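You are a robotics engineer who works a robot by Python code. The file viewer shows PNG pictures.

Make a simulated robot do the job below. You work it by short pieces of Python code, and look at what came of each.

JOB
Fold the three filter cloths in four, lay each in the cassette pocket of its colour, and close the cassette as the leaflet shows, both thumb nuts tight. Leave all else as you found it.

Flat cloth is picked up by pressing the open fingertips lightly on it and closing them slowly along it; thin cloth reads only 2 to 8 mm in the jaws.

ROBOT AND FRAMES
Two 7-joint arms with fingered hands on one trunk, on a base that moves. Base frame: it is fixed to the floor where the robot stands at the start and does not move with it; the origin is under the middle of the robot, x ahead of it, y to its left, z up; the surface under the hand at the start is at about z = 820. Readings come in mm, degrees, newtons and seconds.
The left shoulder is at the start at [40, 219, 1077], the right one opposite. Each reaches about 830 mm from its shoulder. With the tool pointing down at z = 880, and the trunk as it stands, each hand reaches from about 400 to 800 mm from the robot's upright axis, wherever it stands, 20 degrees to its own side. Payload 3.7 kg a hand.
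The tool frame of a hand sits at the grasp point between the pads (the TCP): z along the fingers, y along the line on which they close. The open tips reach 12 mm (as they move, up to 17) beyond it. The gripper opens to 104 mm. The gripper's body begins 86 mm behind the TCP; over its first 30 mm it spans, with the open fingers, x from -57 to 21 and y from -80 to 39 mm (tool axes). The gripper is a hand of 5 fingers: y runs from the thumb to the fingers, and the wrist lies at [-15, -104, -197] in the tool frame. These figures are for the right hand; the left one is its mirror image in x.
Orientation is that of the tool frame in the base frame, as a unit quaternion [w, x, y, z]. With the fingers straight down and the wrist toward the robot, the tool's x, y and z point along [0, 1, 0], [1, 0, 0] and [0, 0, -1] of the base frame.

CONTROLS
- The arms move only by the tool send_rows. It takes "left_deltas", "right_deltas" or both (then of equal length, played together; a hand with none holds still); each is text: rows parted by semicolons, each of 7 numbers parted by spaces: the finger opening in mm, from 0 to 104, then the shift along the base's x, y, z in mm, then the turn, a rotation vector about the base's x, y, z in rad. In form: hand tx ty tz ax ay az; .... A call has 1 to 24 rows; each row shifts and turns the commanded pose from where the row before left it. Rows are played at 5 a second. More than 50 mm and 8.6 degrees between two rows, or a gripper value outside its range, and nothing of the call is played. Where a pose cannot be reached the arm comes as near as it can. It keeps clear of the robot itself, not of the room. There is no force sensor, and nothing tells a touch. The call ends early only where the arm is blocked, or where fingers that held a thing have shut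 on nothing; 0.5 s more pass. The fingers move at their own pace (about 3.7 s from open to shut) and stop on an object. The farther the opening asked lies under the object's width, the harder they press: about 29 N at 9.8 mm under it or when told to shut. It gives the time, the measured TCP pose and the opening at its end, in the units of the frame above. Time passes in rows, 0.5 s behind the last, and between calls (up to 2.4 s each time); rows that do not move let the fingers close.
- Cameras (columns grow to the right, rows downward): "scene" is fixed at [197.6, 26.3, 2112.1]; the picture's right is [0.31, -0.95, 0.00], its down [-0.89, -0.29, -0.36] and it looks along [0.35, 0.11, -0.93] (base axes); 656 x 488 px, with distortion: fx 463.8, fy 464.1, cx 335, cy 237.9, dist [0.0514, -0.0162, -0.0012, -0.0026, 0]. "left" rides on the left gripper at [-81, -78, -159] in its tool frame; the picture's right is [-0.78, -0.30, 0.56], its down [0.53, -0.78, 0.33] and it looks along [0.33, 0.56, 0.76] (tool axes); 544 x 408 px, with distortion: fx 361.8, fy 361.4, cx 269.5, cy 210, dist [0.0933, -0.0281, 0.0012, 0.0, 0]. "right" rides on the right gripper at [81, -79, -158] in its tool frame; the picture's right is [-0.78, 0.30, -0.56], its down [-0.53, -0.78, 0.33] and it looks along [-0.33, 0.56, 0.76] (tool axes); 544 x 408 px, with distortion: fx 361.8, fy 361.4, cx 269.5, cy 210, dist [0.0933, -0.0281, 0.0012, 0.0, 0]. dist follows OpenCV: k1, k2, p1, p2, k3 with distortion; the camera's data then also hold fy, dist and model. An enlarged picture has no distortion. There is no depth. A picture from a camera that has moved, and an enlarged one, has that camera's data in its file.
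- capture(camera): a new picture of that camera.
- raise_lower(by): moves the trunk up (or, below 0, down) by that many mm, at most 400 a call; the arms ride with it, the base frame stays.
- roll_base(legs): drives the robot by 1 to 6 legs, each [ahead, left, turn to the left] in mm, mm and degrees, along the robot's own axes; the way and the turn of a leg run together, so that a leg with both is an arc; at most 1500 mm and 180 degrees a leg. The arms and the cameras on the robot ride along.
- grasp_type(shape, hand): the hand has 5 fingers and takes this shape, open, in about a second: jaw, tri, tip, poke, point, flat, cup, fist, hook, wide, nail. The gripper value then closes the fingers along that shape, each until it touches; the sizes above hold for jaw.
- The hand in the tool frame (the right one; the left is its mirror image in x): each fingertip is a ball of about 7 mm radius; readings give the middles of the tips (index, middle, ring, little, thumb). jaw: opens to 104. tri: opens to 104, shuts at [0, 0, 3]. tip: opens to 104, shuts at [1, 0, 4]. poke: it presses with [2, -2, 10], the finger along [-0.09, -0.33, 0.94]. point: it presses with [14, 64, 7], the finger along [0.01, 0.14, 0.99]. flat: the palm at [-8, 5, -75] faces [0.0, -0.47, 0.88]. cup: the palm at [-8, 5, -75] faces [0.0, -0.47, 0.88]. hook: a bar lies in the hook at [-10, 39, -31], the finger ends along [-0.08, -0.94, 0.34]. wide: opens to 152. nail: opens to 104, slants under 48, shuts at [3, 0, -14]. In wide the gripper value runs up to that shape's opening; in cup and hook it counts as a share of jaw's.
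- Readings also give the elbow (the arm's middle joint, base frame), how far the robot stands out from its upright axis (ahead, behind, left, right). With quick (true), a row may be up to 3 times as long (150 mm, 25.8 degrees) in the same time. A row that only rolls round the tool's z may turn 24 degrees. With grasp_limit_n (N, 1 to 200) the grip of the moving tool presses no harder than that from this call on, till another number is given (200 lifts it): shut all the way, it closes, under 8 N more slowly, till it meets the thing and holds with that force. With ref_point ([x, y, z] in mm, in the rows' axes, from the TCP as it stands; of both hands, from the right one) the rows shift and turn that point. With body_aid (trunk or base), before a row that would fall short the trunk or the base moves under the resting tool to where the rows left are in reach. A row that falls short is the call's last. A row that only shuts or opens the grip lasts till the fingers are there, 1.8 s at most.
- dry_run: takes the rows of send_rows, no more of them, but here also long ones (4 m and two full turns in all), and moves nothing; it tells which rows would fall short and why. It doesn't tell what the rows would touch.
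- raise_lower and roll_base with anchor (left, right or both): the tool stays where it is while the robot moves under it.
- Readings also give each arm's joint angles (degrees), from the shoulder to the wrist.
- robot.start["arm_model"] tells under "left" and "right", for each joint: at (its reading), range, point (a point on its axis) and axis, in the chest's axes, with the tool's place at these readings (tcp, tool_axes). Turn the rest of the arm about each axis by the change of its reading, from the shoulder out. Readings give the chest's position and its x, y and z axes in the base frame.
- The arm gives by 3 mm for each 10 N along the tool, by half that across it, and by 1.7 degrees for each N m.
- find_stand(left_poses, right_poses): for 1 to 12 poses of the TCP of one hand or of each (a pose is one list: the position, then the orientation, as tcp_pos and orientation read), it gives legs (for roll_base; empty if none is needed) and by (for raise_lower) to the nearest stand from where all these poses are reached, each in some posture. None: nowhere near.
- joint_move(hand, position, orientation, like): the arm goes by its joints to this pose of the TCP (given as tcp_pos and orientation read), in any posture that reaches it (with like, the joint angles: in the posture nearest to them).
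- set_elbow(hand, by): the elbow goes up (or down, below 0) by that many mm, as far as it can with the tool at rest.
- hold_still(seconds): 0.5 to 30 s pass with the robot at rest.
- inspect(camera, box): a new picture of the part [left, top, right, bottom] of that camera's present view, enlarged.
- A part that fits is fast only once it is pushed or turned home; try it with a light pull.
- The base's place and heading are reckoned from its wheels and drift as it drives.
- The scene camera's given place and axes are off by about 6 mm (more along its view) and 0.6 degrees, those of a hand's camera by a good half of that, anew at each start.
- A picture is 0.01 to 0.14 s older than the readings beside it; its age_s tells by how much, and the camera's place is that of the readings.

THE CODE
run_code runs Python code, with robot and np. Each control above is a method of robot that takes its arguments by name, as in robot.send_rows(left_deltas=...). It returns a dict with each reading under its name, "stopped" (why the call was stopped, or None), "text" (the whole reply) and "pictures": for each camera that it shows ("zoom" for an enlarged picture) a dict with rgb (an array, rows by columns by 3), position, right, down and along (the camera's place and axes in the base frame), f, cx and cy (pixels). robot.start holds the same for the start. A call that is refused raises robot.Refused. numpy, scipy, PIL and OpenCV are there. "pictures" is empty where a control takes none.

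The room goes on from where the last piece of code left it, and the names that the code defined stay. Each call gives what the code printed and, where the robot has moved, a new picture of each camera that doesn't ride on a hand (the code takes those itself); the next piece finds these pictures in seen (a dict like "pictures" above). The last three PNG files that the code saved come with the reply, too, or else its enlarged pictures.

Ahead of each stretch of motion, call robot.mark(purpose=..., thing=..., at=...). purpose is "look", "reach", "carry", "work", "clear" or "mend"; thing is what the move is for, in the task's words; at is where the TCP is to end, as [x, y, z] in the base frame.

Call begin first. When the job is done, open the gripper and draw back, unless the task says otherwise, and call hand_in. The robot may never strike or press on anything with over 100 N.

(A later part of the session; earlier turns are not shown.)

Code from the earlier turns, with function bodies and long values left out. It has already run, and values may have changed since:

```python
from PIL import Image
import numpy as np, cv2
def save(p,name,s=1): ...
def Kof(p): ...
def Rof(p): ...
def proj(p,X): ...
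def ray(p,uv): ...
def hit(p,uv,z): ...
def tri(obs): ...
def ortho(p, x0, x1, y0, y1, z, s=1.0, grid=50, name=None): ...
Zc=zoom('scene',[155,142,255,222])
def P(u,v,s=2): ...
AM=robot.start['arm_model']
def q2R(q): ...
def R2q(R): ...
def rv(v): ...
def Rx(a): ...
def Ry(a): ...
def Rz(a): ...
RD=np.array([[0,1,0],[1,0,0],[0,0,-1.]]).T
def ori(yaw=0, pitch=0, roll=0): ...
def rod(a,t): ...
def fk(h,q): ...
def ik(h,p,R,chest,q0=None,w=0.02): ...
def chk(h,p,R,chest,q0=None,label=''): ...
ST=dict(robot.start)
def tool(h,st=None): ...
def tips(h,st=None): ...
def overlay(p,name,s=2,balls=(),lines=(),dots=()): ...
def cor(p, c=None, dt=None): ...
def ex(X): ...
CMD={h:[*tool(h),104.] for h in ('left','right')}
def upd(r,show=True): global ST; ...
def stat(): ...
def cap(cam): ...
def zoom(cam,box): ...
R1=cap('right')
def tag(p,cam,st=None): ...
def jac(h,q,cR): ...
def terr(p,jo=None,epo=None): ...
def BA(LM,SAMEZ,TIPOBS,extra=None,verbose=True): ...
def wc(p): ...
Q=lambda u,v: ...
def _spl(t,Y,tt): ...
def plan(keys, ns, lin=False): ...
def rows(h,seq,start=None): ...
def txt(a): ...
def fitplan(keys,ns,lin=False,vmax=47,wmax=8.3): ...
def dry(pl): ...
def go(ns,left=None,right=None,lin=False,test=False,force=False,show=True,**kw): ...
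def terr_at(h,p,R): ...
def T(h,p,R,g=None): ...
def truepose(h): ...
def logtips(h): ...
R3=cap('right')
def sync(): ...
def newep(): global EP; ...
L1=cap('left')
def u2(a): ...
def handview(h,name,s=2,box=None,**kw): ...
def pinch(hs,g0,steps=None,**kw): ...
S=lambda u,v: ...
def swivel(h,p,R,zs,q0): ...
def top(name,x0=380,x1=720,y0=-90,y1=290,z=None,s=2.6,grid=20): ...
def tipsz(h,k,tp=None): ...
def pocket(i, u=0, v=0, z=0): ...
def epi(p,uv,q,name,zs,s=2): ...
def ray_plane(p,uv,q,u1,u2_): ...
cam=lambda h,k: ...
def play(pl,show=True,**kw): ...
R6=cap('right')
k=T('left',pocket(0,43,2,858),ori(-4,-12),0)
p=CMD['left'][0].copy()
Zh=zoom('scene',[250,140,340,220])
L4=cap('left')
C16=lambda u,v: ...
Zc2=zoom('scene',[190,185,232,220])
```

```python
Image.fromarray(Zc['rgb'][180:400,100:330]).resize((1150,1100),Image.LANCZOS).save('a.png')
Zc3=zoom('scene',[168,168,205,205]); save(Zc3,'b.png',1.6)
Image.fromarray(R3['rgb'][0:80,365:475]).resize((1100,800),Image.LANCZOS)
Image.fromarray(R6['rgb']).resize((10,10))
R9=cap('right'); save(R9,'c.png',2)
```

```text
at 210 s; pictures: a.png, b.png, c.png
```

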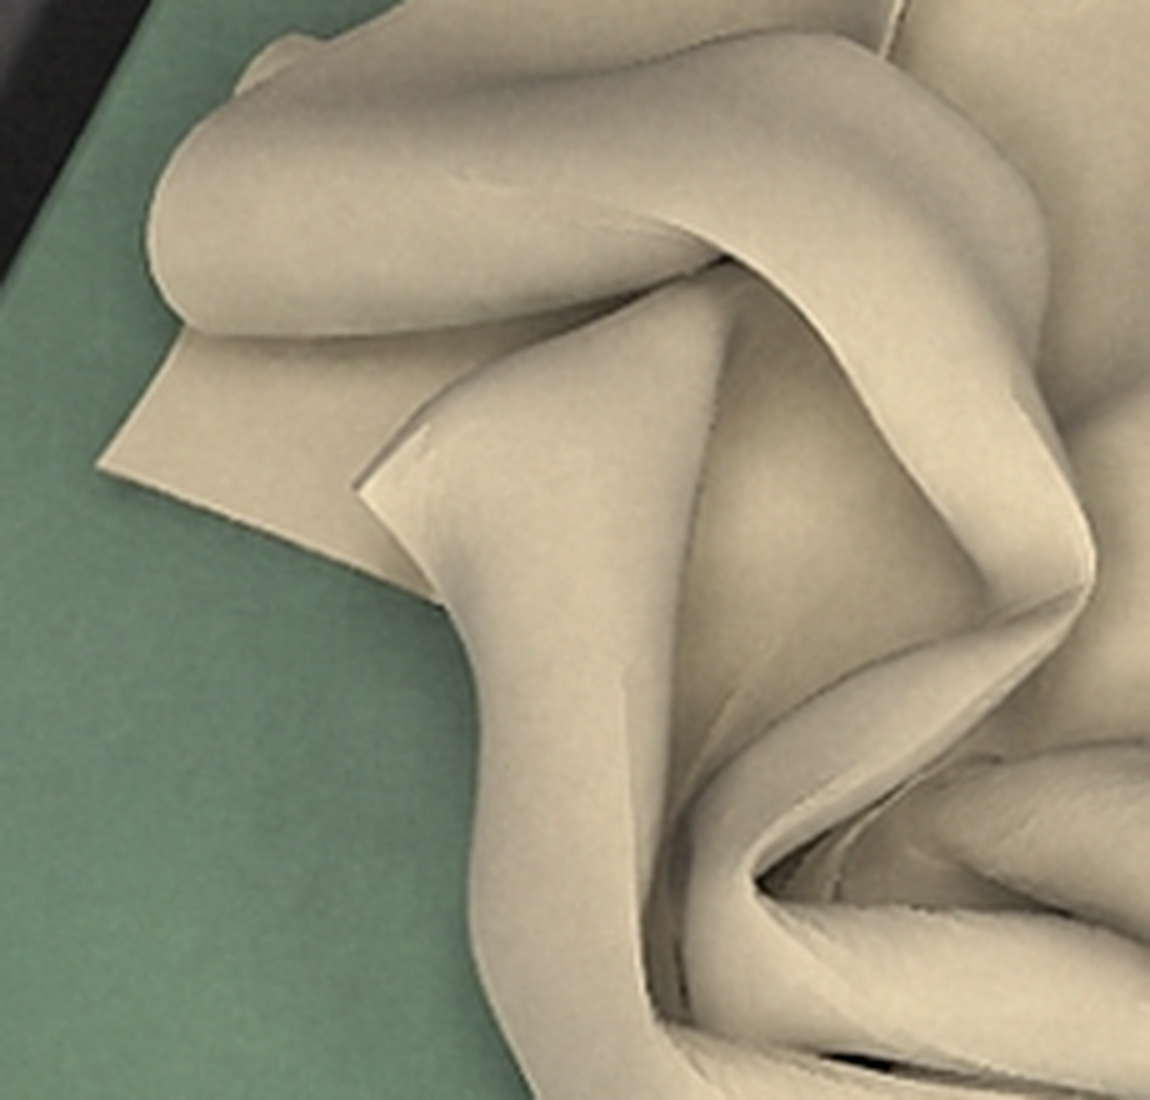

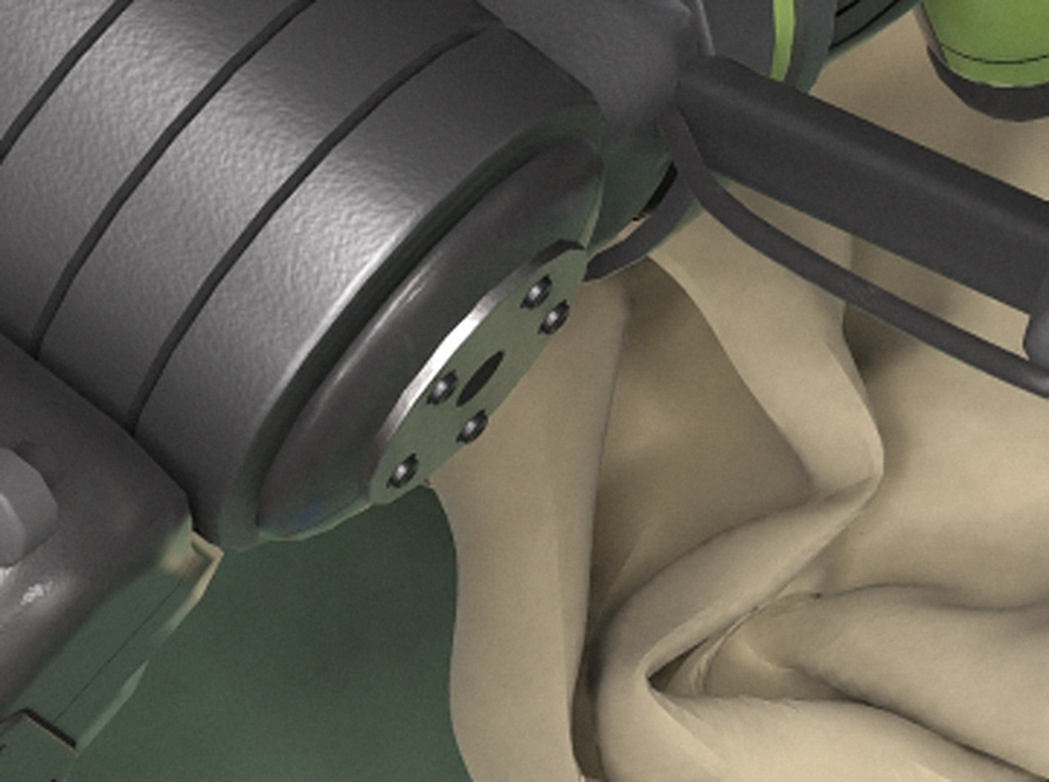

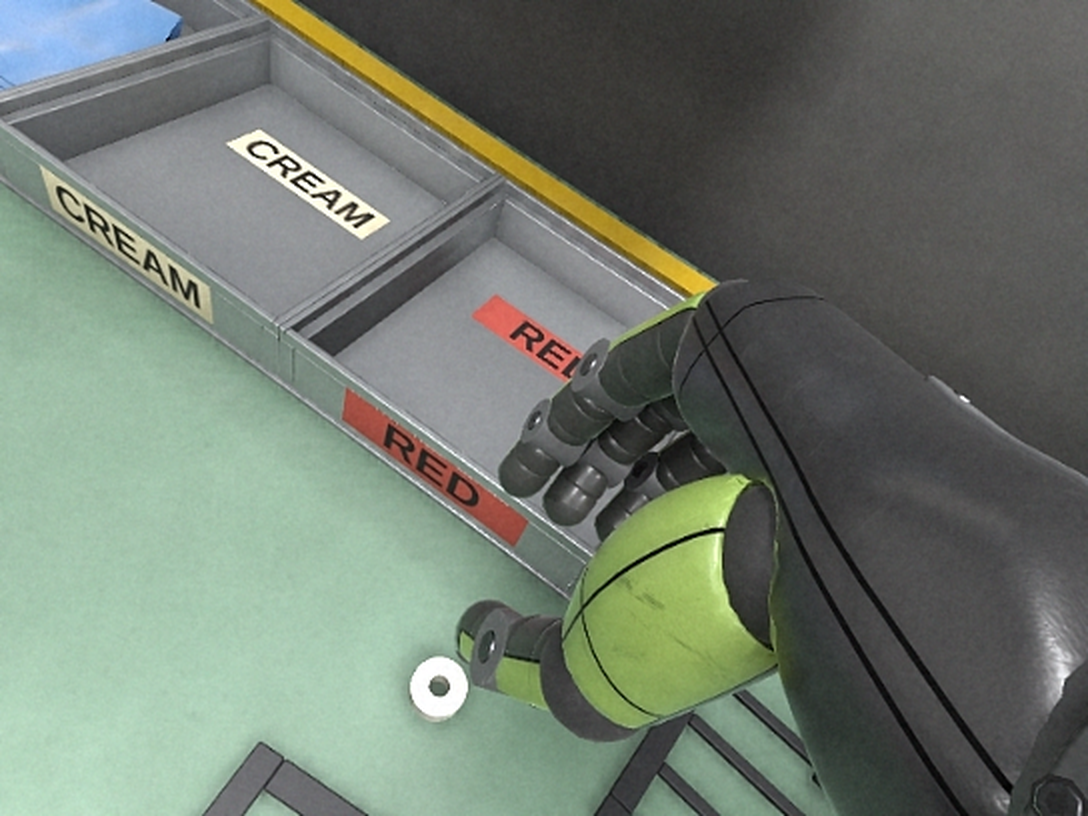

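```python
pc=wc(Zc); A=hit(pc,C16(468,67),818); e1=hit(pc,C16(410,107),818)-A; e2=hit(pc,C16(510,128),818)-A
d=e1/np.linalg.norm(e1)+e2/np.linalg.norm(e2); yaw=np.degrees(np.arctan2(-d[1],-d[0])); print(A,yaw)
Rg=ori(yaw,1)
c=A-10*u2(yaw)-Rg@np.array([-6,23,0])
kA=T('left',[c[0],c[1],827.0],Rg,33); print(kA[0])
robot.mark(purpose='reach',thing='cream cloth corner',at=kA[0].round().tolist())
r=go([6,4],left=[(kA[0]+[-8,-15,75],ori(yaw,5),33),(kA[0]+[0,0,16],kA[1],33)])
L3=handview('left','a.png',dots=[A])
```

```text
[838.88247919 685.43147095 818.        ] 10.763200586760078
[805.10451443 687.62339535 827.27636245]
NOT MOVED 10 rows: left hand would fall short: row 10 (row 10: the arm is stretched; short by 5.0 mm and 0.0 degrees; the last pose is in reach with the trunk moved by -50.0 mm; with body_aid the robot looks for a place from which the rows are in reach)
Traceback (most recent call last):
  File "code81", line 7, in <module>
    r=go([6,4],left=[(kA[0]+[-8,-15,75],ori(yaw,5),33),(kA[0]+[0,0,16],kA[1],33)])
  File "code15", line 58, in go
    if not test: raise Exception('would fall short')
                 ^^^^^^^^^^^^^^^^^^^^^^^^^^^^^^^^^^^
Exception: would fall short
at 210 s; pictures: scene
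```

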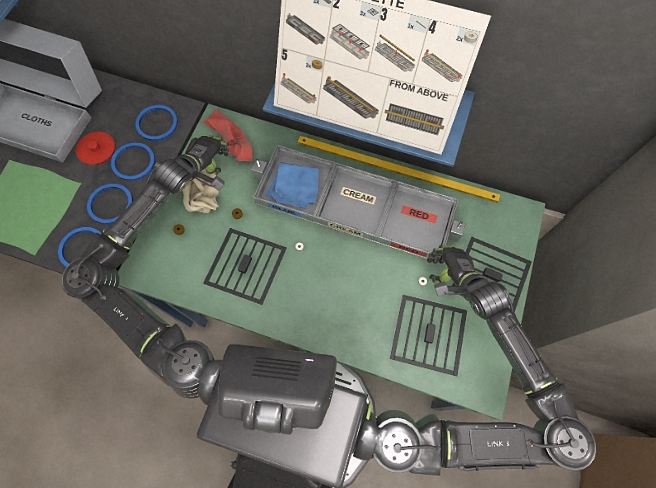

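```python
stat()
p=cap('scene'); save(p,'s.png',2)
```

```text
left [740.3 540.3 984.5] err [ 0.3  0.3 -0.5] [-0.1  0.2 -0.3] w 35.6 q [77, 72, -69, 93, 67, -50, 25]
right [ 616.9 -109.   969.9] err [ 0.4  0.9 -0.1] [0. 0. 0.] w 27.9 q [102, 76, -101, 118, 88, -43, 36]
t 209.7 chest [155.7, 118.6, 1126.0] base [154.7, 112.0, -0.1]
at 210 s; pictures: s.png
```

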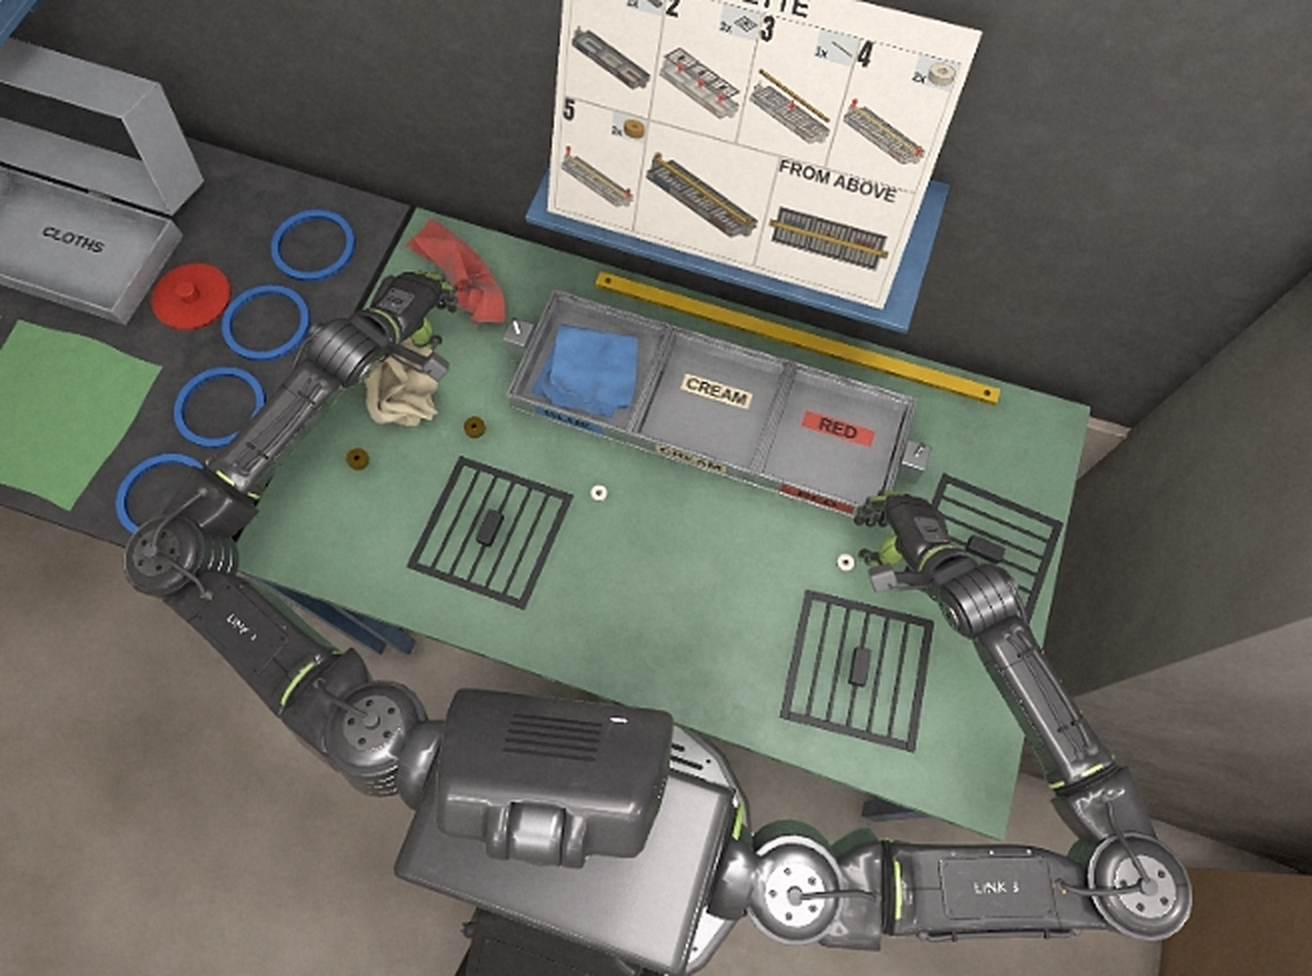

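```python
print(A,yaw,c,kA)
pl_=handview('left','l.png',dots=[A])
```

```text
[838.88247919 685.43147095 818.        ] 10.763200586760078 [805.34597416 685.16380694 817.59859465] (array([805.10451443, 687.62339535, 827.27636245]), array([[-0.19085358,  0.98148079,  0.01644277],
       [ 0.9816177 ,  0.19080506,  0.00448518],
       [ 0.00126475,  0.01699653, -0.99985475]]), 33)
at 210 s; pictures: l.png
```

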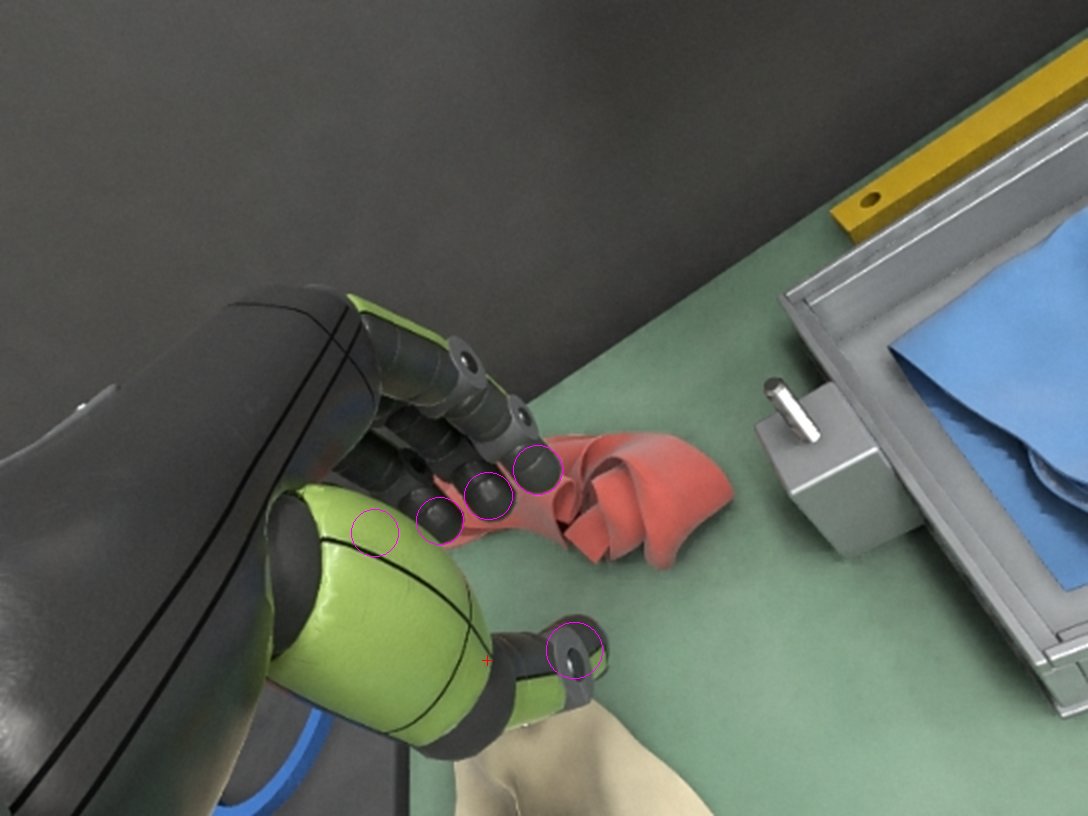

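```python
for ch in ([155.7,118.6,1126],[175,170,1126],[185,200,1126],[195,230,1126],[185,200,1090]):
    chk('left',kA[0].round(0),kA[1],ch,ST['left_joint angles'],str(ch))
    print('   reach',np.linalg.norm(kA[0]+kA[1]@np.array([15,-104,-197])-(np.array(ch)+[40,219,0])).round(0))
print(AM['left']['rg'])
print(robot.start['arm_model']['left'])
```

```text
[155.7, 118.6, 1126] left [805. 688. 827.] err 6.2 q [ 76.  37. -69.   8.  93. -45. -27.] marg 6 j4 elb [ 452.  513. 1073.]
   reach 617.0
[175, 170, 1126] left [805. 688. 827.] err 0.0 q [ 65.  52. -62.  47.  70. -48.   5.] marg 45 j4 elb [ 410.  625. 1049.]
   reach 573.0
[185, 200, 1126] left [805. 688. 827.] err 0.0 q [ 63.  55. -62.  59.  65. -50.  15.] marg 57 j4 elb [ 404.  666. 1045.]
   reach 550.0
[195, 230, 1126] left [805. 688. 827.] err 0.0 q [ 62.  57. -64.  68.  61. -51.  25.] marg 64 j6 elb [ 405.  703. 1047.]
   reach 527.0
[185, 200, 1090] left [805. 688. 827.] err 0.0 q [ 66.  56. -62.  61.  65. -54.  16.] marg 59 j4 elb [ 403.  671. 1024.]
   reach 544.0
[[ -66.  170.]
 [ -23.  147.]
 [-147.  147.]
 [   2.  144.]
 [-164.  164.]
 [-115.  115.]
 [-172.  172.]]
{'at': [28.05, 58.29, 10.0, 116.05, 60.89, -103.18, 17.42], 'range': [[-66.0, 170.0], [-23.0, 147.0], [-147.0, 147.0], [2.0, 144.0], [-164.0, 164.0], [-115.0, 115.0], [-172.0, 172.0]], 'point': [[38.6, 148.8, 0.9], [38.6, 217.3, 1.0], [62.2, 298.4, -43.0], [133.2, 489.2, -133.7], [201.7, 477.9, -67.7], [322.9, 419.6, 79.1], [355.9, 420.0, 35.1]], 'axis': [[0.0, -1.0, -0.0017], [0.8819, -0.0008, 0.4715], [-0.2478, -0.8515, 0.4621], [0.5482, -0.5165, -0.6578], [-0.6088, 0.2928, -0.7373], [-0.2344, -0.9543, -0.1855], [-0.5992, -0.0084, 0.8006]], 'slides': [False, False, False, False, False, False, False], 'tcp': [426.8, 406.4, -118.6], 'tool_axes':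 [[-0.0055, 1.0, 0.0064], [1.0, 0.0055, -0.0033], [-0.0033, 0.0064, -1.0]], 'P': array([[  38.6,  148.8,    0.9],
       [  38.6,  217.3,    1. ],
       [  62.2,  298.4,  -43. ],
       [ 133.2,  489.2, -133.7],
       [ 201.7,  477.9,  -67.7],
       [ 322.9,  419.6,   79.1],
       [ 355.9,  420. ,   35.1]]), 'A': array([[ 0.00000000e+00, -9.99998555e-01, -1.69999754e-03],
       [ 8.81873324e-01, -7.99975801e-04,  4.71485738e-01],
       [-2.47800805e-01, -8.51502767e-01,  4.62101502e-01],
       [ 5.48201006e-01, -5.16500948e-01, -6.57801207e-01],
       [-6.08805915e-01,  2.92802845e-01, -7.37307163e-01],
       [-2.34395066e-01, -9.54279913e-01, -1.85496095e-01],
       [-5.99178562e-01, -8.39969946e-03,  8.00571356e-01]]), 'R': array([[-0.00548921,  0.99997943, -0.00331746],
       [ 0.9999644 ,  0.00551033,  0.00639066],
       [ 0.00640881, -0.00328227, -0.99997408]]), 'rg': array([[ -66.,  170.],
       [ -23.,  147.],
       [-147.,  147.],
       [   2.,  144.],
       [-164.,  164.],
       [-115.,  115.],
       [-172.,  172.]])}
at 210 s; pictures: none, as the robot has not moved
```

```python
robot.mark(purpose='reach',thing='corner of the cream filter cloth',at=[805,687,827])
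r=robot.roll_base(legs=[[20,55,0]]); upd(r,False); sync(); newep(); stat()
kA=T('left',[c[0],c[1],827],Rg,33)
k1=T('left',[c[0]-4,c[1]-4,872],Rg,33)
go([5],left=[k1])
pl_=handview('left','l.png',dots=[A,c])
pz=handview('left','lz.png',box=[200,130,400,280],s=1.5,dots=[A,c])
```

```text
left [761.9 595.8 983.5] err [0. 0. 0.] [0. 0. 0.] w 35.6 q [77, 72, -69, 93, 67, -50, 25]
right [637.1 -53.2 970.3] err [0. 0. 0.] [0. 0. 0.] w 27.9 q [102, 76, -101, 118, 87, -43, 36]
t 211.2 chest [176.9, 175.5, 1125.8] base [175.1, 172.6, -0.1]
left [801.6 682.4 873.5] err [-0.1 -1.5  0.8] [-0.   0.1  0.1] w 34.1 q [73, 57, -71, 57, 72, -52, 12]
right [636.6 -54.3 970.3] err [-0.5 -1.1  0. ] [0. 0. 0.] w 27.9 q [102, 76, -101, 119, 87, -43, 36]
t 212.7 chest [177.2, 174.4, 1125.9] base [175.0, 172.4, -0.1]
at 213 s; pictures: scene, l.png, lz.png
```

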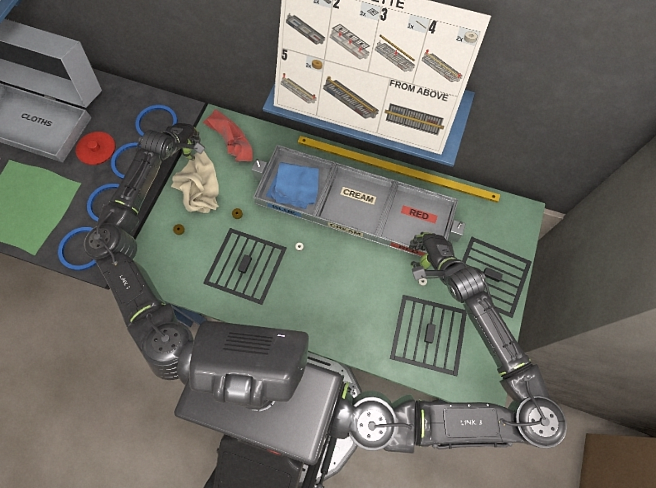

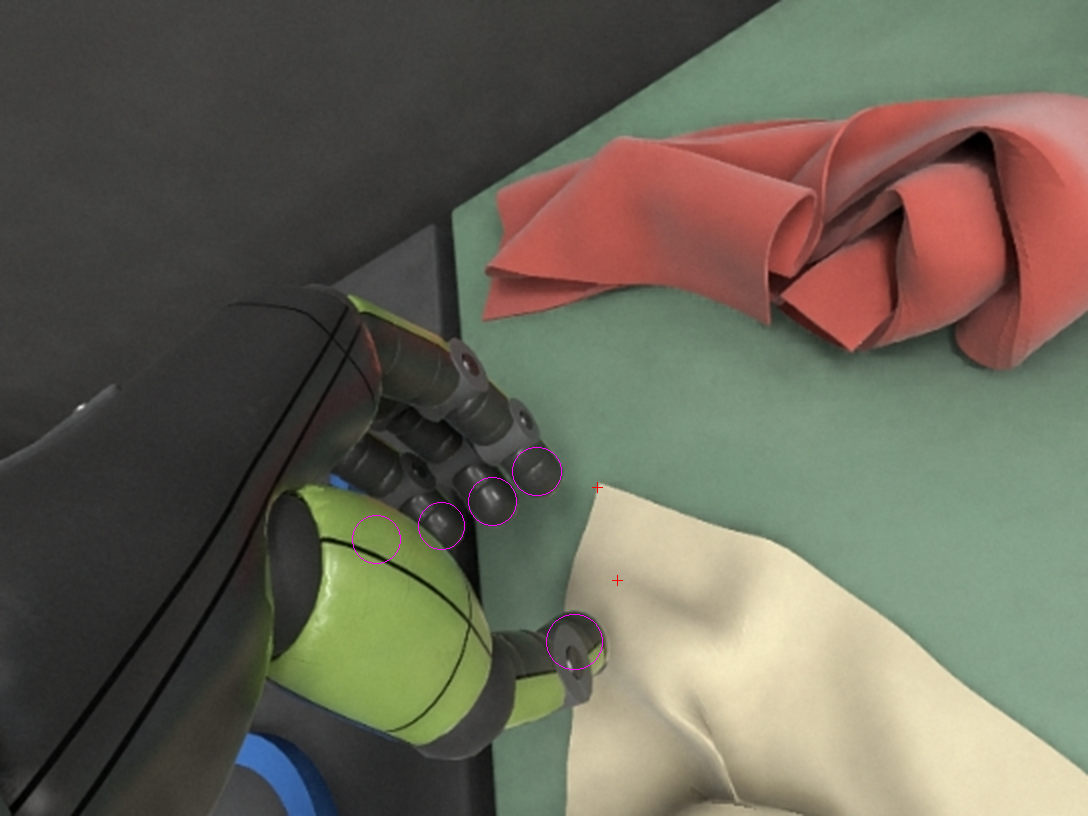

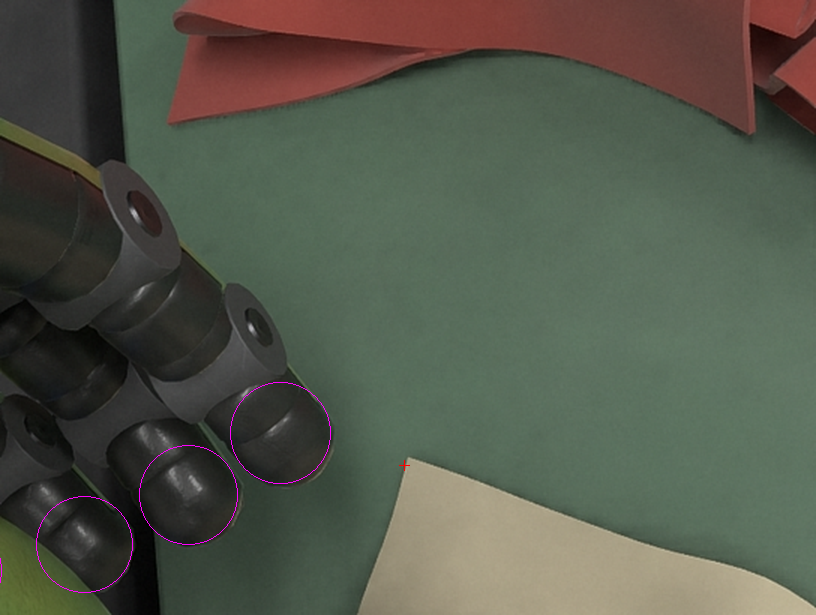

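```python
Lr1=pl_; Lr1z=zoom('left',[230,30,544,200])
go([3],left=[kA],lin=True,grasp_limit_n=7)
pinch(['left'],33,grasp_limit_n=7); logtips('left')
robot.mark(purpose='carry',thing='cream filter cloth',at=[790,670,880])
k=T('left',[c[0]-10,c[1]-8,885],Rg,0)
go([4],left=[k]); logtips('left')
pl_=handview('left','l.png')
```

```text
left [805.3 686.5 833.1] err [-0.4 -1.4  5.3] [-0.  -0.   0.1] w 34.7 q [69, 54, -70, 51, 73, -47, 9]
right [636.  -55.6 970.3] err [-1.1 -2.4  0. ] [ 0.1 -0.1 -0. ] w 27.9 q [102, 76, -101, 118, 87, -43, 36]
t 213.8 chest [175.7, 173.1, 1126.3] base [175.0, 172.4, -0.1]
left [806.5 687.  831.2] err [ 0.8 -0.9  3.4] [ 0.1 -0.3  0.1] w 14.6 q [69, 54, -70, 51, 73, -46, 9]
right [636.7 -55.1 970.1] err [-0.4 -1.9 -0.2] [ 0.1 -0.1 -0. ] w 27.9 q [102, 76, -101, 118, 88, -43, 36]
t 215.9 chest [176.8, 174.2, 1126.1] base [175.0, 172.4, -0.1]
left jaw 14.6 [[-6.5, 10.4, 1.9], [11.8, 11.5, 3.7], [29.1, 9.3, 0.2], [43.5, 10.5, -11.6], [-1.7, -7.1, 0.4]]
left [795.5 678.1 887.1] err [-0.2 -1.8  1.3] [0.1 0.1 0.1] w 8.1 q [75, 59, -72, 61, 72, -53, 15]
right [636.8 -54.7 970.1] err [-0.3 -1.5 -0.2] [ 0.1 -0.1 -0. ] w 27.9 q [102, 76, -101, 119, 88, -43, 36]
t 217.8 chest [177.2, 174.7, 1125.8] base [175.0, 172.4, -0.1]
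left jaw 8.1 [[-4.8, 8.0, 2.9], [11.4, 7.8, 3.0], [28.0, 5.0, 0.3], [43.0, 8.3, -12.0], [0.0, -5.4, 1.1]]
at 218 s; pictures: scene, l.png
```

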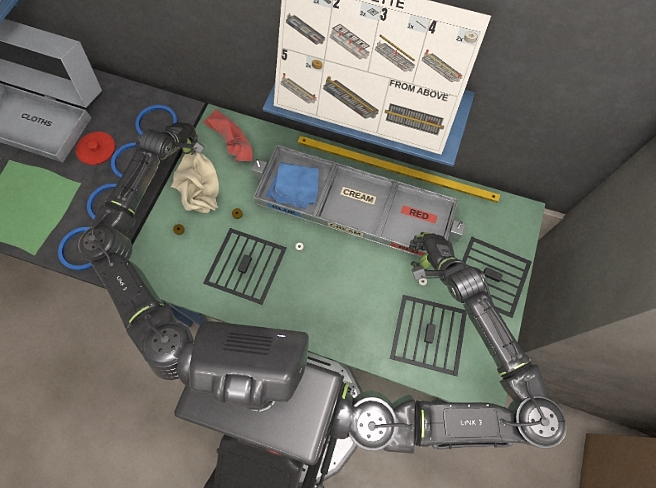

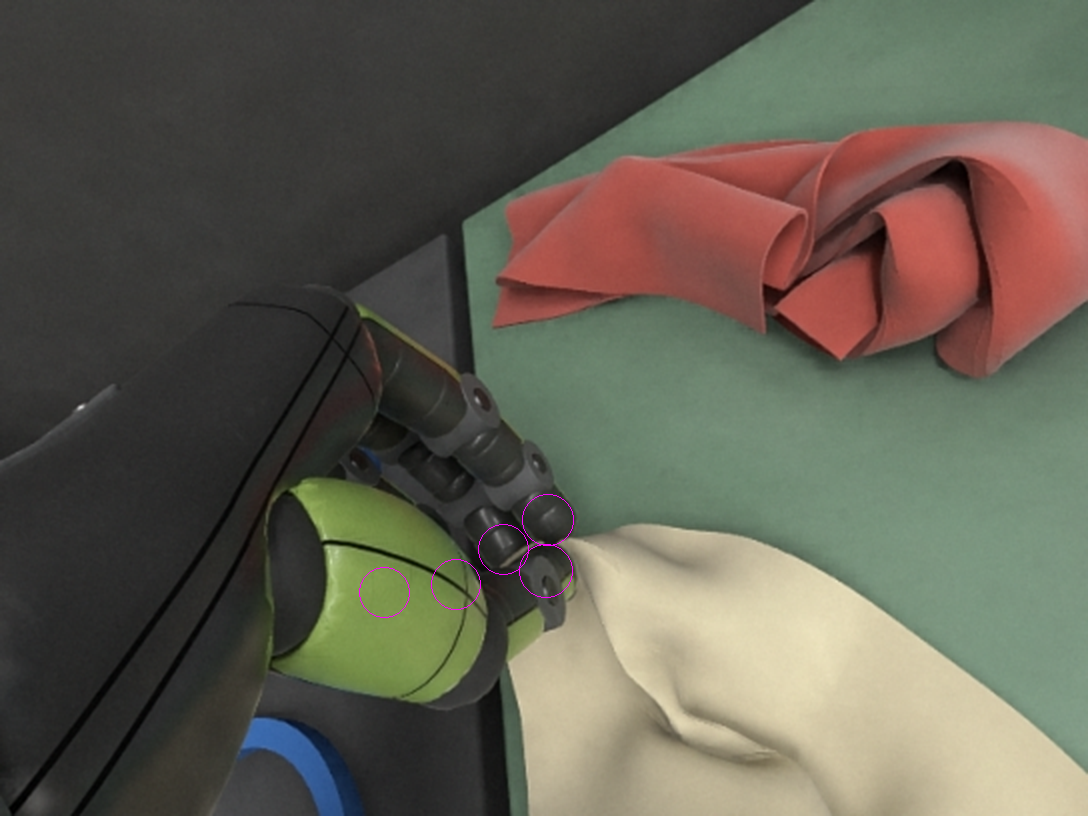

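```python
Re=Rz(20)@Ry(-45)@Rz(-80)@RD
robot.mark(purpose='carry',thing='cream filter cloth',at=[570,200,1190])
pl=go([6,6],left=[(np.array([750,650,1040.]),ori(0,15),0),(np.array([715,615,1205.]),Rz(10)@Ry(-35)@Rz(-35)@RD,0)],test=True)
```

```text
test 12 rows: every row is in reach
at 218 s; pictures: scene
```

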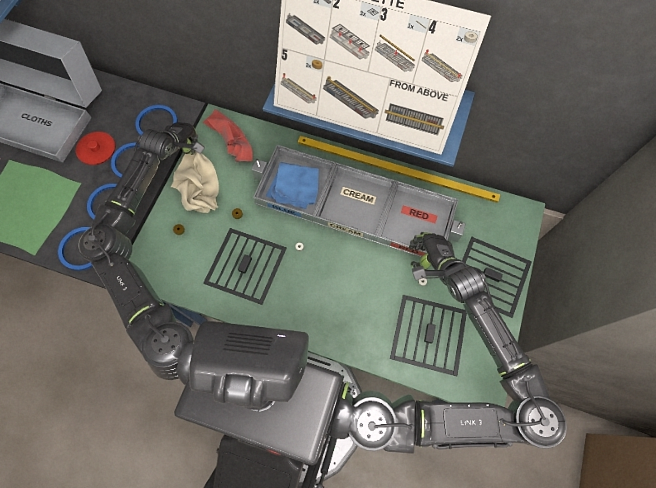

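```python
play(pl); logtips('left')
p=zoom('scene',[100,60,300,260]); save(p,'z.png',1.5)
```

```text
left [ 715.3  613.6 1206.5] err [ 0.3 -1.4  1.5] [ 0.1 -0.   0.1] w 7.8 q [93, 77, -54, 92, 88, -60, -17]
right [636.8 -54.7 970.1] err [-0.3 -1.5 -0.2] [ 0.1 -0.1 -0. ] w 27.9 q [102, 76, -101, 118, 88, -43, 36]
t 221.0 chest [176.3, 174.6, 1126.1] base [175.0, 172.4, -0.1]
left jaw 7.8 [[-5.9, 8.4, 3.8], [11.4, 7.8, 3.0], [28.0, 5.0, 0.3], [41.5, 8.4, -12.6], [0.0, -5.4, 1.1]]
at 221 s; pictures: scene, z.png
```

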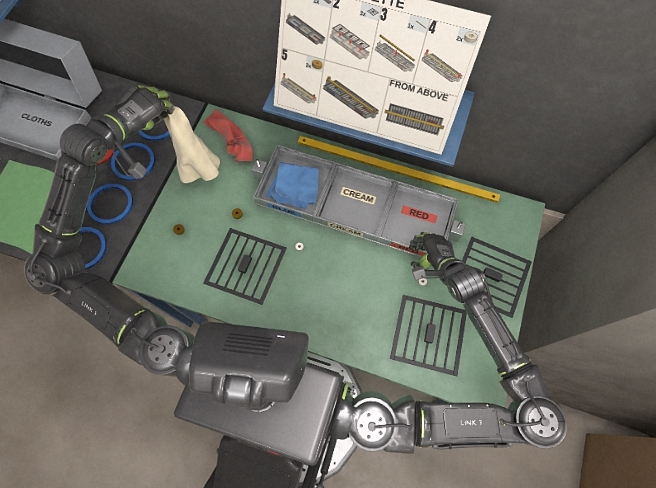

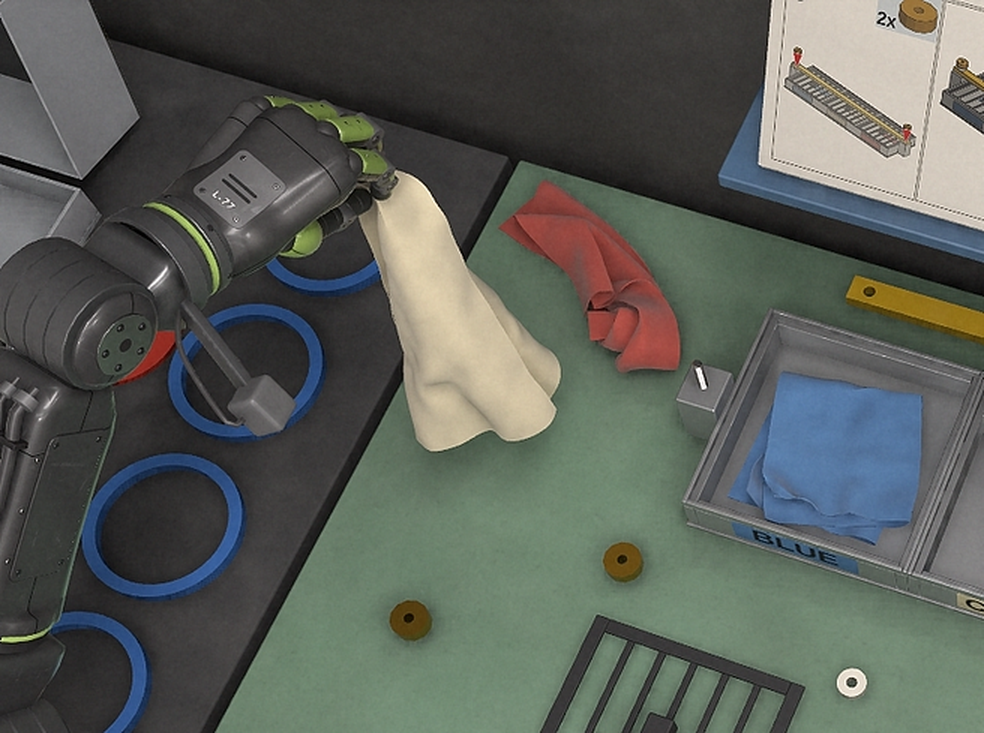

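```python
Zr2=zoom('scene',[195,90,275,170])
r=robot.roll_base(legs=[[-137,-47,0]]); upd(r,False); sync(); newep(); stat()
pl=go([12],left=[(np.array([570,200,1190.]),Re,0)],right=[(np.array([500,-10,975.]),ori(-5,5,60),50)],test=True)
```

```text
left [ 574.6  566.9 1206.3] err [0. 0. 0.] [0. 0. 0.] w 7.8 q [92, 77, -54, 92, 88, -60, -16]
right [ 497.3 -101.1  970.4] err [0. 0. 0.] [0. 0. 0.] w 27.9 q [102, 76, -101, 118, 88, -43, 36]
t 225.4 chest [36.6, 127.4, 1126.1] base [35.7, 128.1, -0.3]
test 12 rows: every row is in reach
at 225 s; pictures: scene, 352_zoom.png
```

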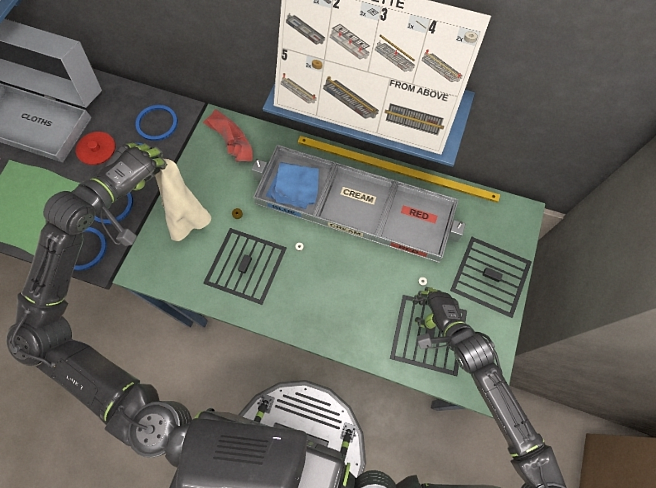

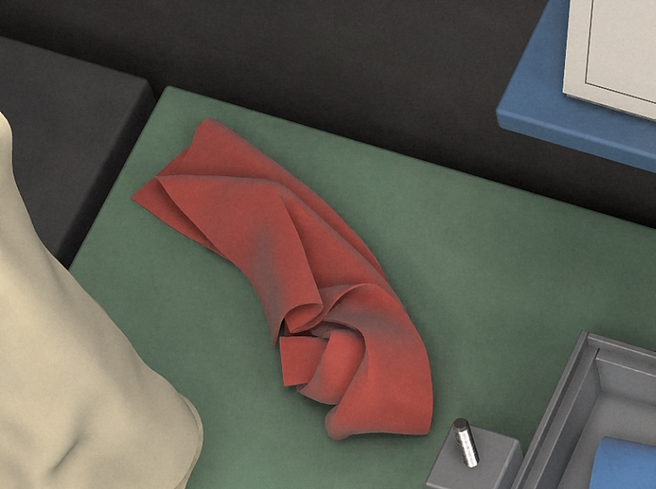

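```python
go([13],left=[(np.array([570,200,1200.]),Re,0)],right=[(np.array([500,-10,975.]),ori(-5,5,60),50)])
pr=handview('right','r.png'); pl_=handview('left','l.png')
ps=zoom('scene',[230,190,400,340]); save(ps,'z.png',1.5)
```

```text
left [ 569.4  198.2 1200.4] err [-0.6 -1.8  0.4] [-0.1  0.  -0.2] w 7.8 q [104, 33, -66, 107, 64, -78, -2]
right [500.1 -11.7 974.9] err [ 0.1 -1.7 -0.1] [-0.  -0.1  0.1] w 48.4 q [75, 74, -88, 125, 44, -14, 104]
t 230.9 chest [37.2, 126.1, 1126.3] base [35.8, 128.1, -0.3]
at 232 s; pictures: scene, r.png, l.png, z.png
```

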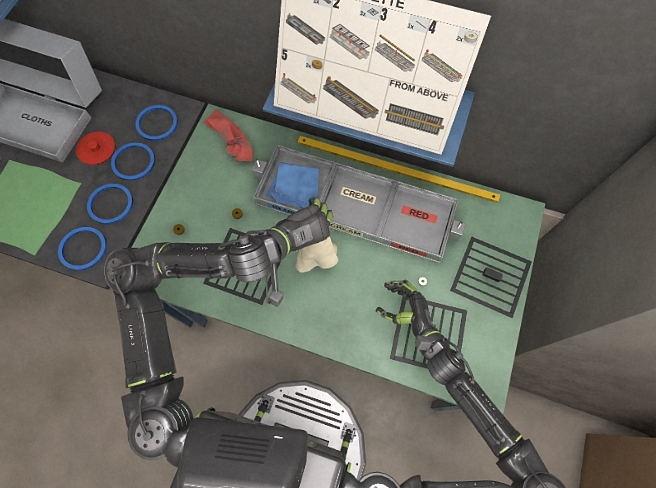

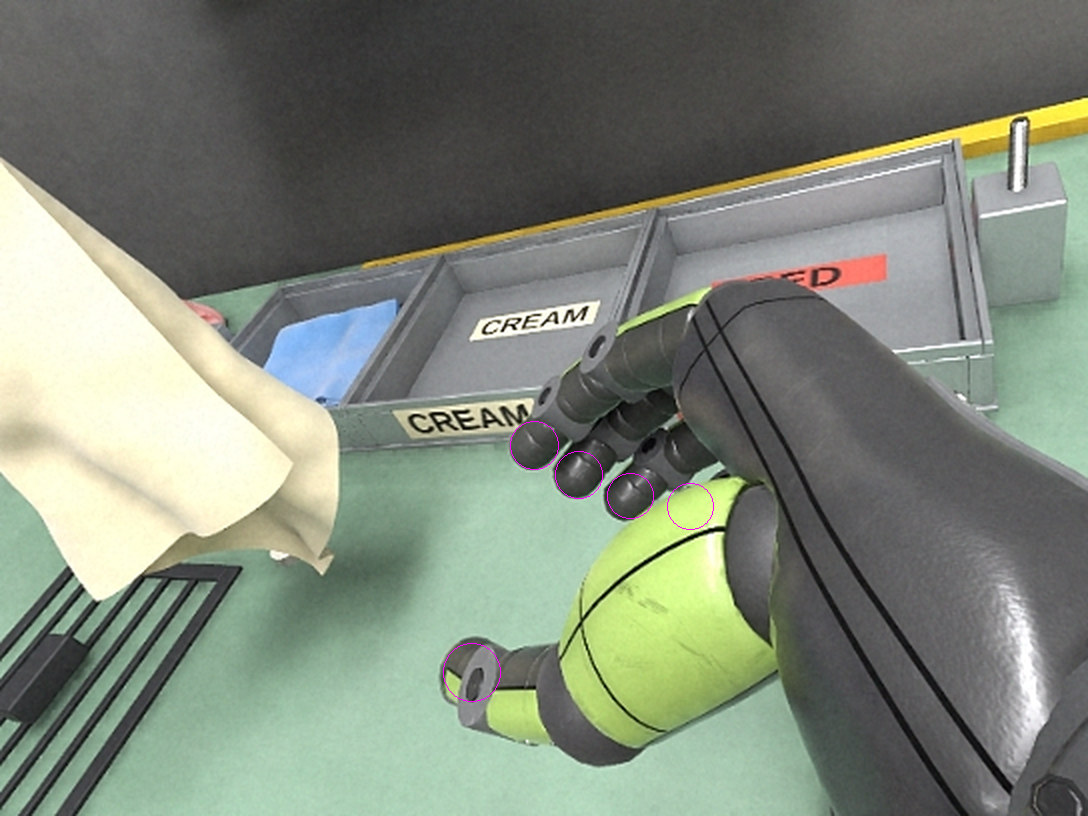

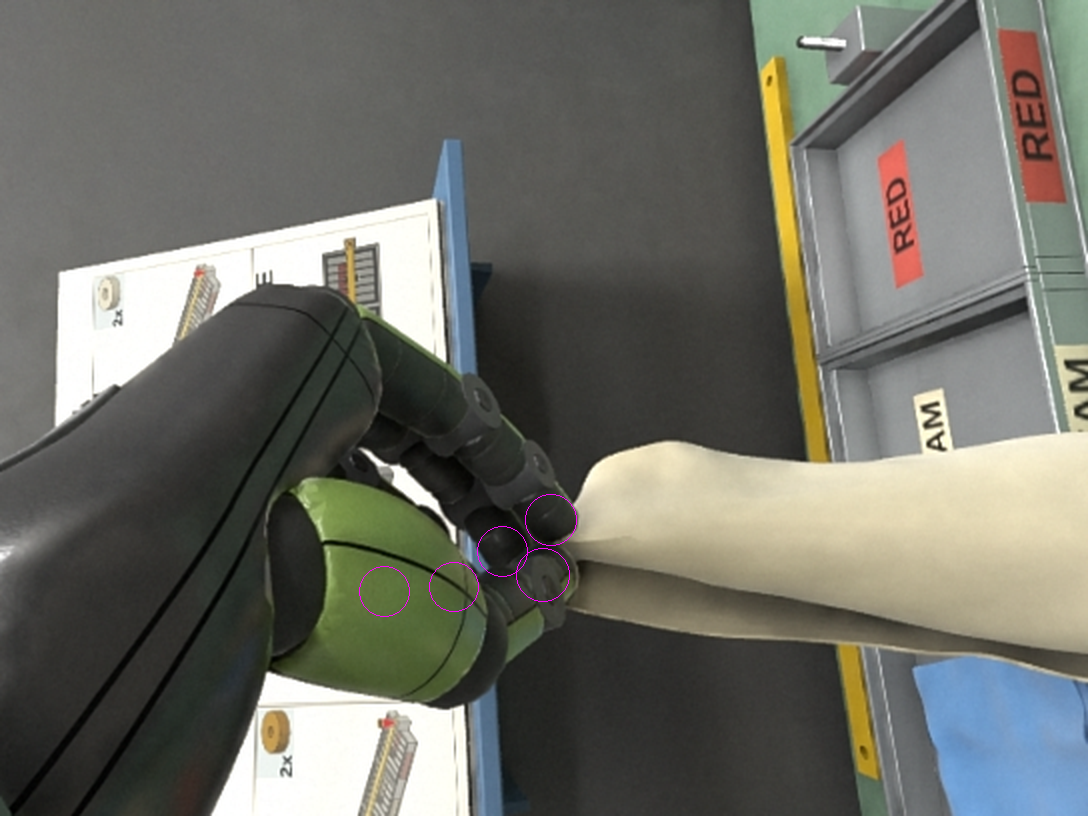

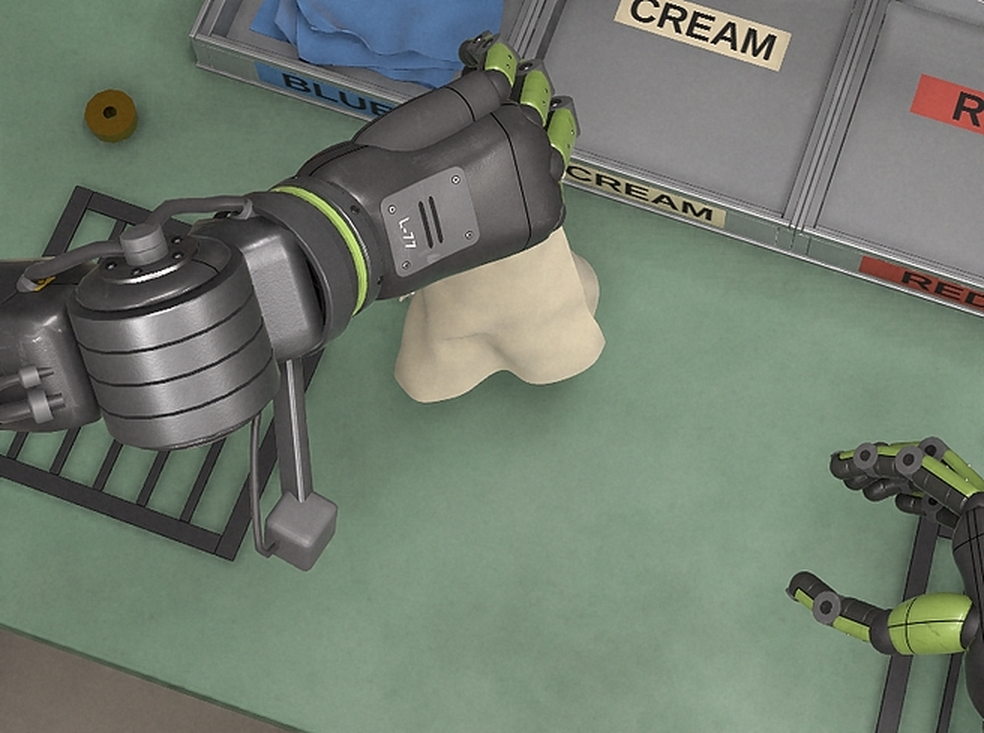

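```python
prz=zoom('right',[0,130,230,320]); save(prz,'rz.png',1.6)
psz=zoom('scene',[285,225,355,285]); save(psz,'z.png',1.6)
print(prz['rgb'].shape,psz['rgb'].shape)
plz=zoom('left',[270,180,544,390]); save(plz,'lz.png',1.6)
print(truepose('left')[0])
```

```text
(410, 544, 3) (489, 656, 3)
[ 567.12239516  196.28525227 1199.39528879]
at 235 s; pictures: rz.png, z.png, lz.png
```

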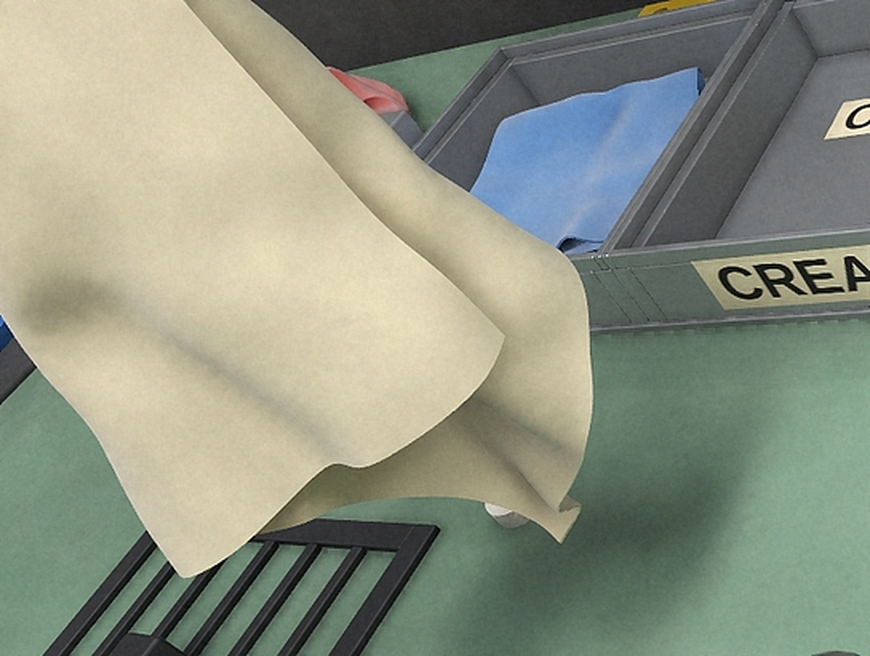

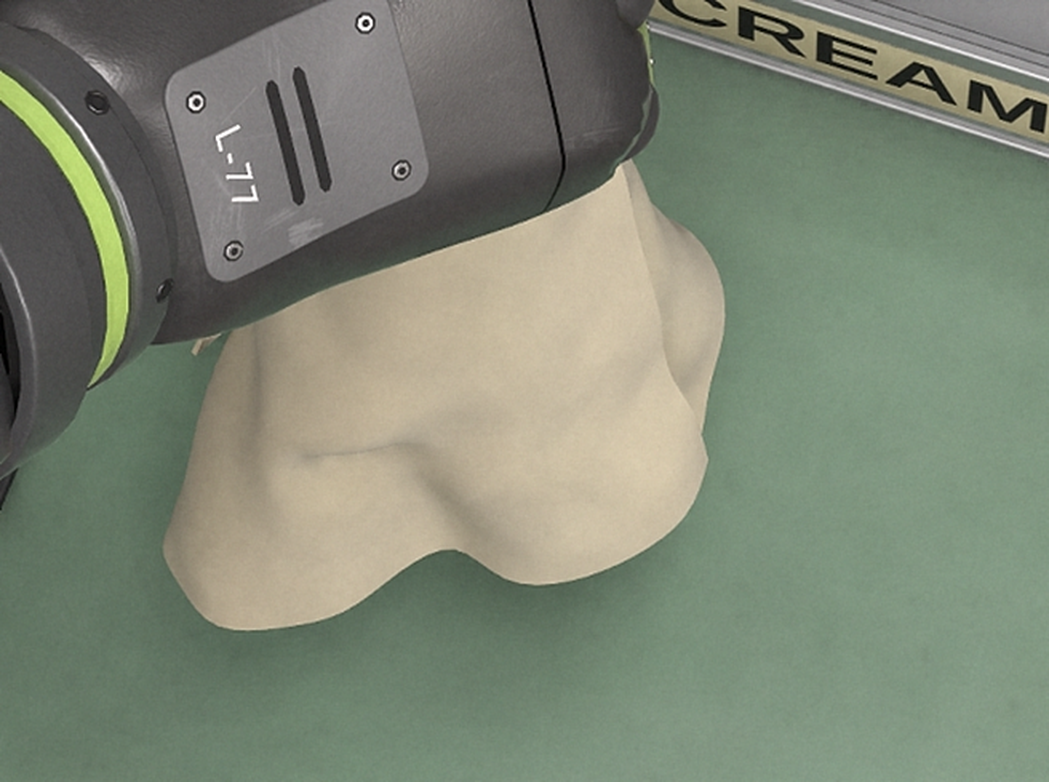

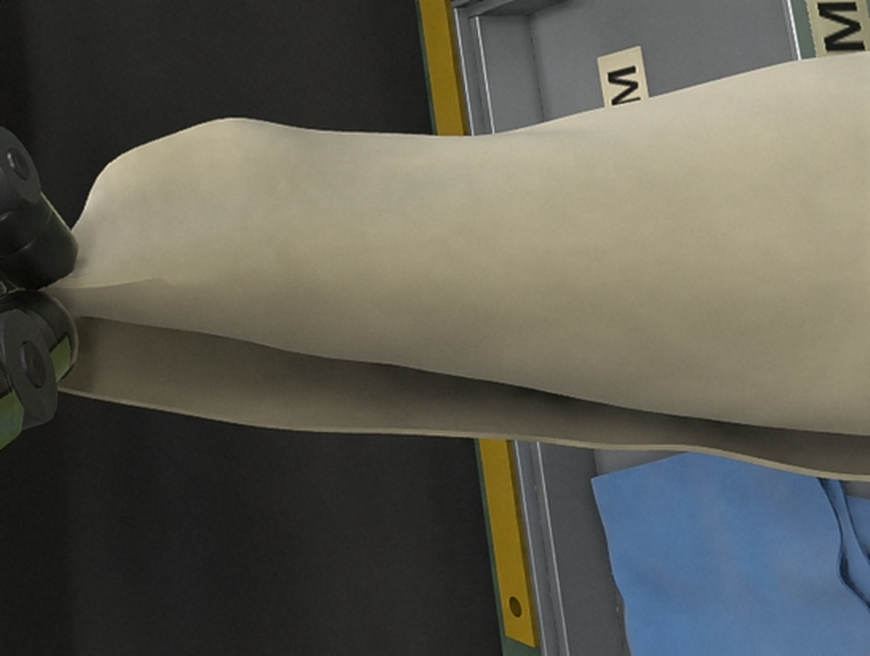

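```python
tl=truepose('left')[0]
for a,b in [((503,338),(707,462)),((185,577),(163,545)),((185,577),(230,628)),((335,464),(450,549)),((365,467),(540,584)),((575,265),(700,240))]:
    X=tri([(wc(prz),S(*a)),(wc(psz),S(*b))]); print(a,b,X,np.linalg.norm((X[0] if isinstance(X,tuple) else X)-tl).round(0))
```

```text
(503, 338) (707, 462) (array([565.6, 148.2, 952.3]), array([2., 2.])) 252.0
(185, 577) (163, 545) (array([516.1, 254.6, 924.5]), array([4.7, 4.7])) 286.0
(185, 577) (230, 628) (array([504.8, 232.8, 936. ]), array([0.4, 0.4])) 273.0
(335, 464) (450, 549) (array([534.2, 194. , 942.7]), array([1.2, 1.2])) 259.0
(365, 467) (540, 584) (array([530.3, 173.8, 947.6]), array([0.2, 0.2])) 255.0
(575, 265) (700, 240) (array([616.6, 167.6, 932.5]), array([0.1, 0.1])) 273.0
at 235 s; pictures: none, as the robot has not moved
```

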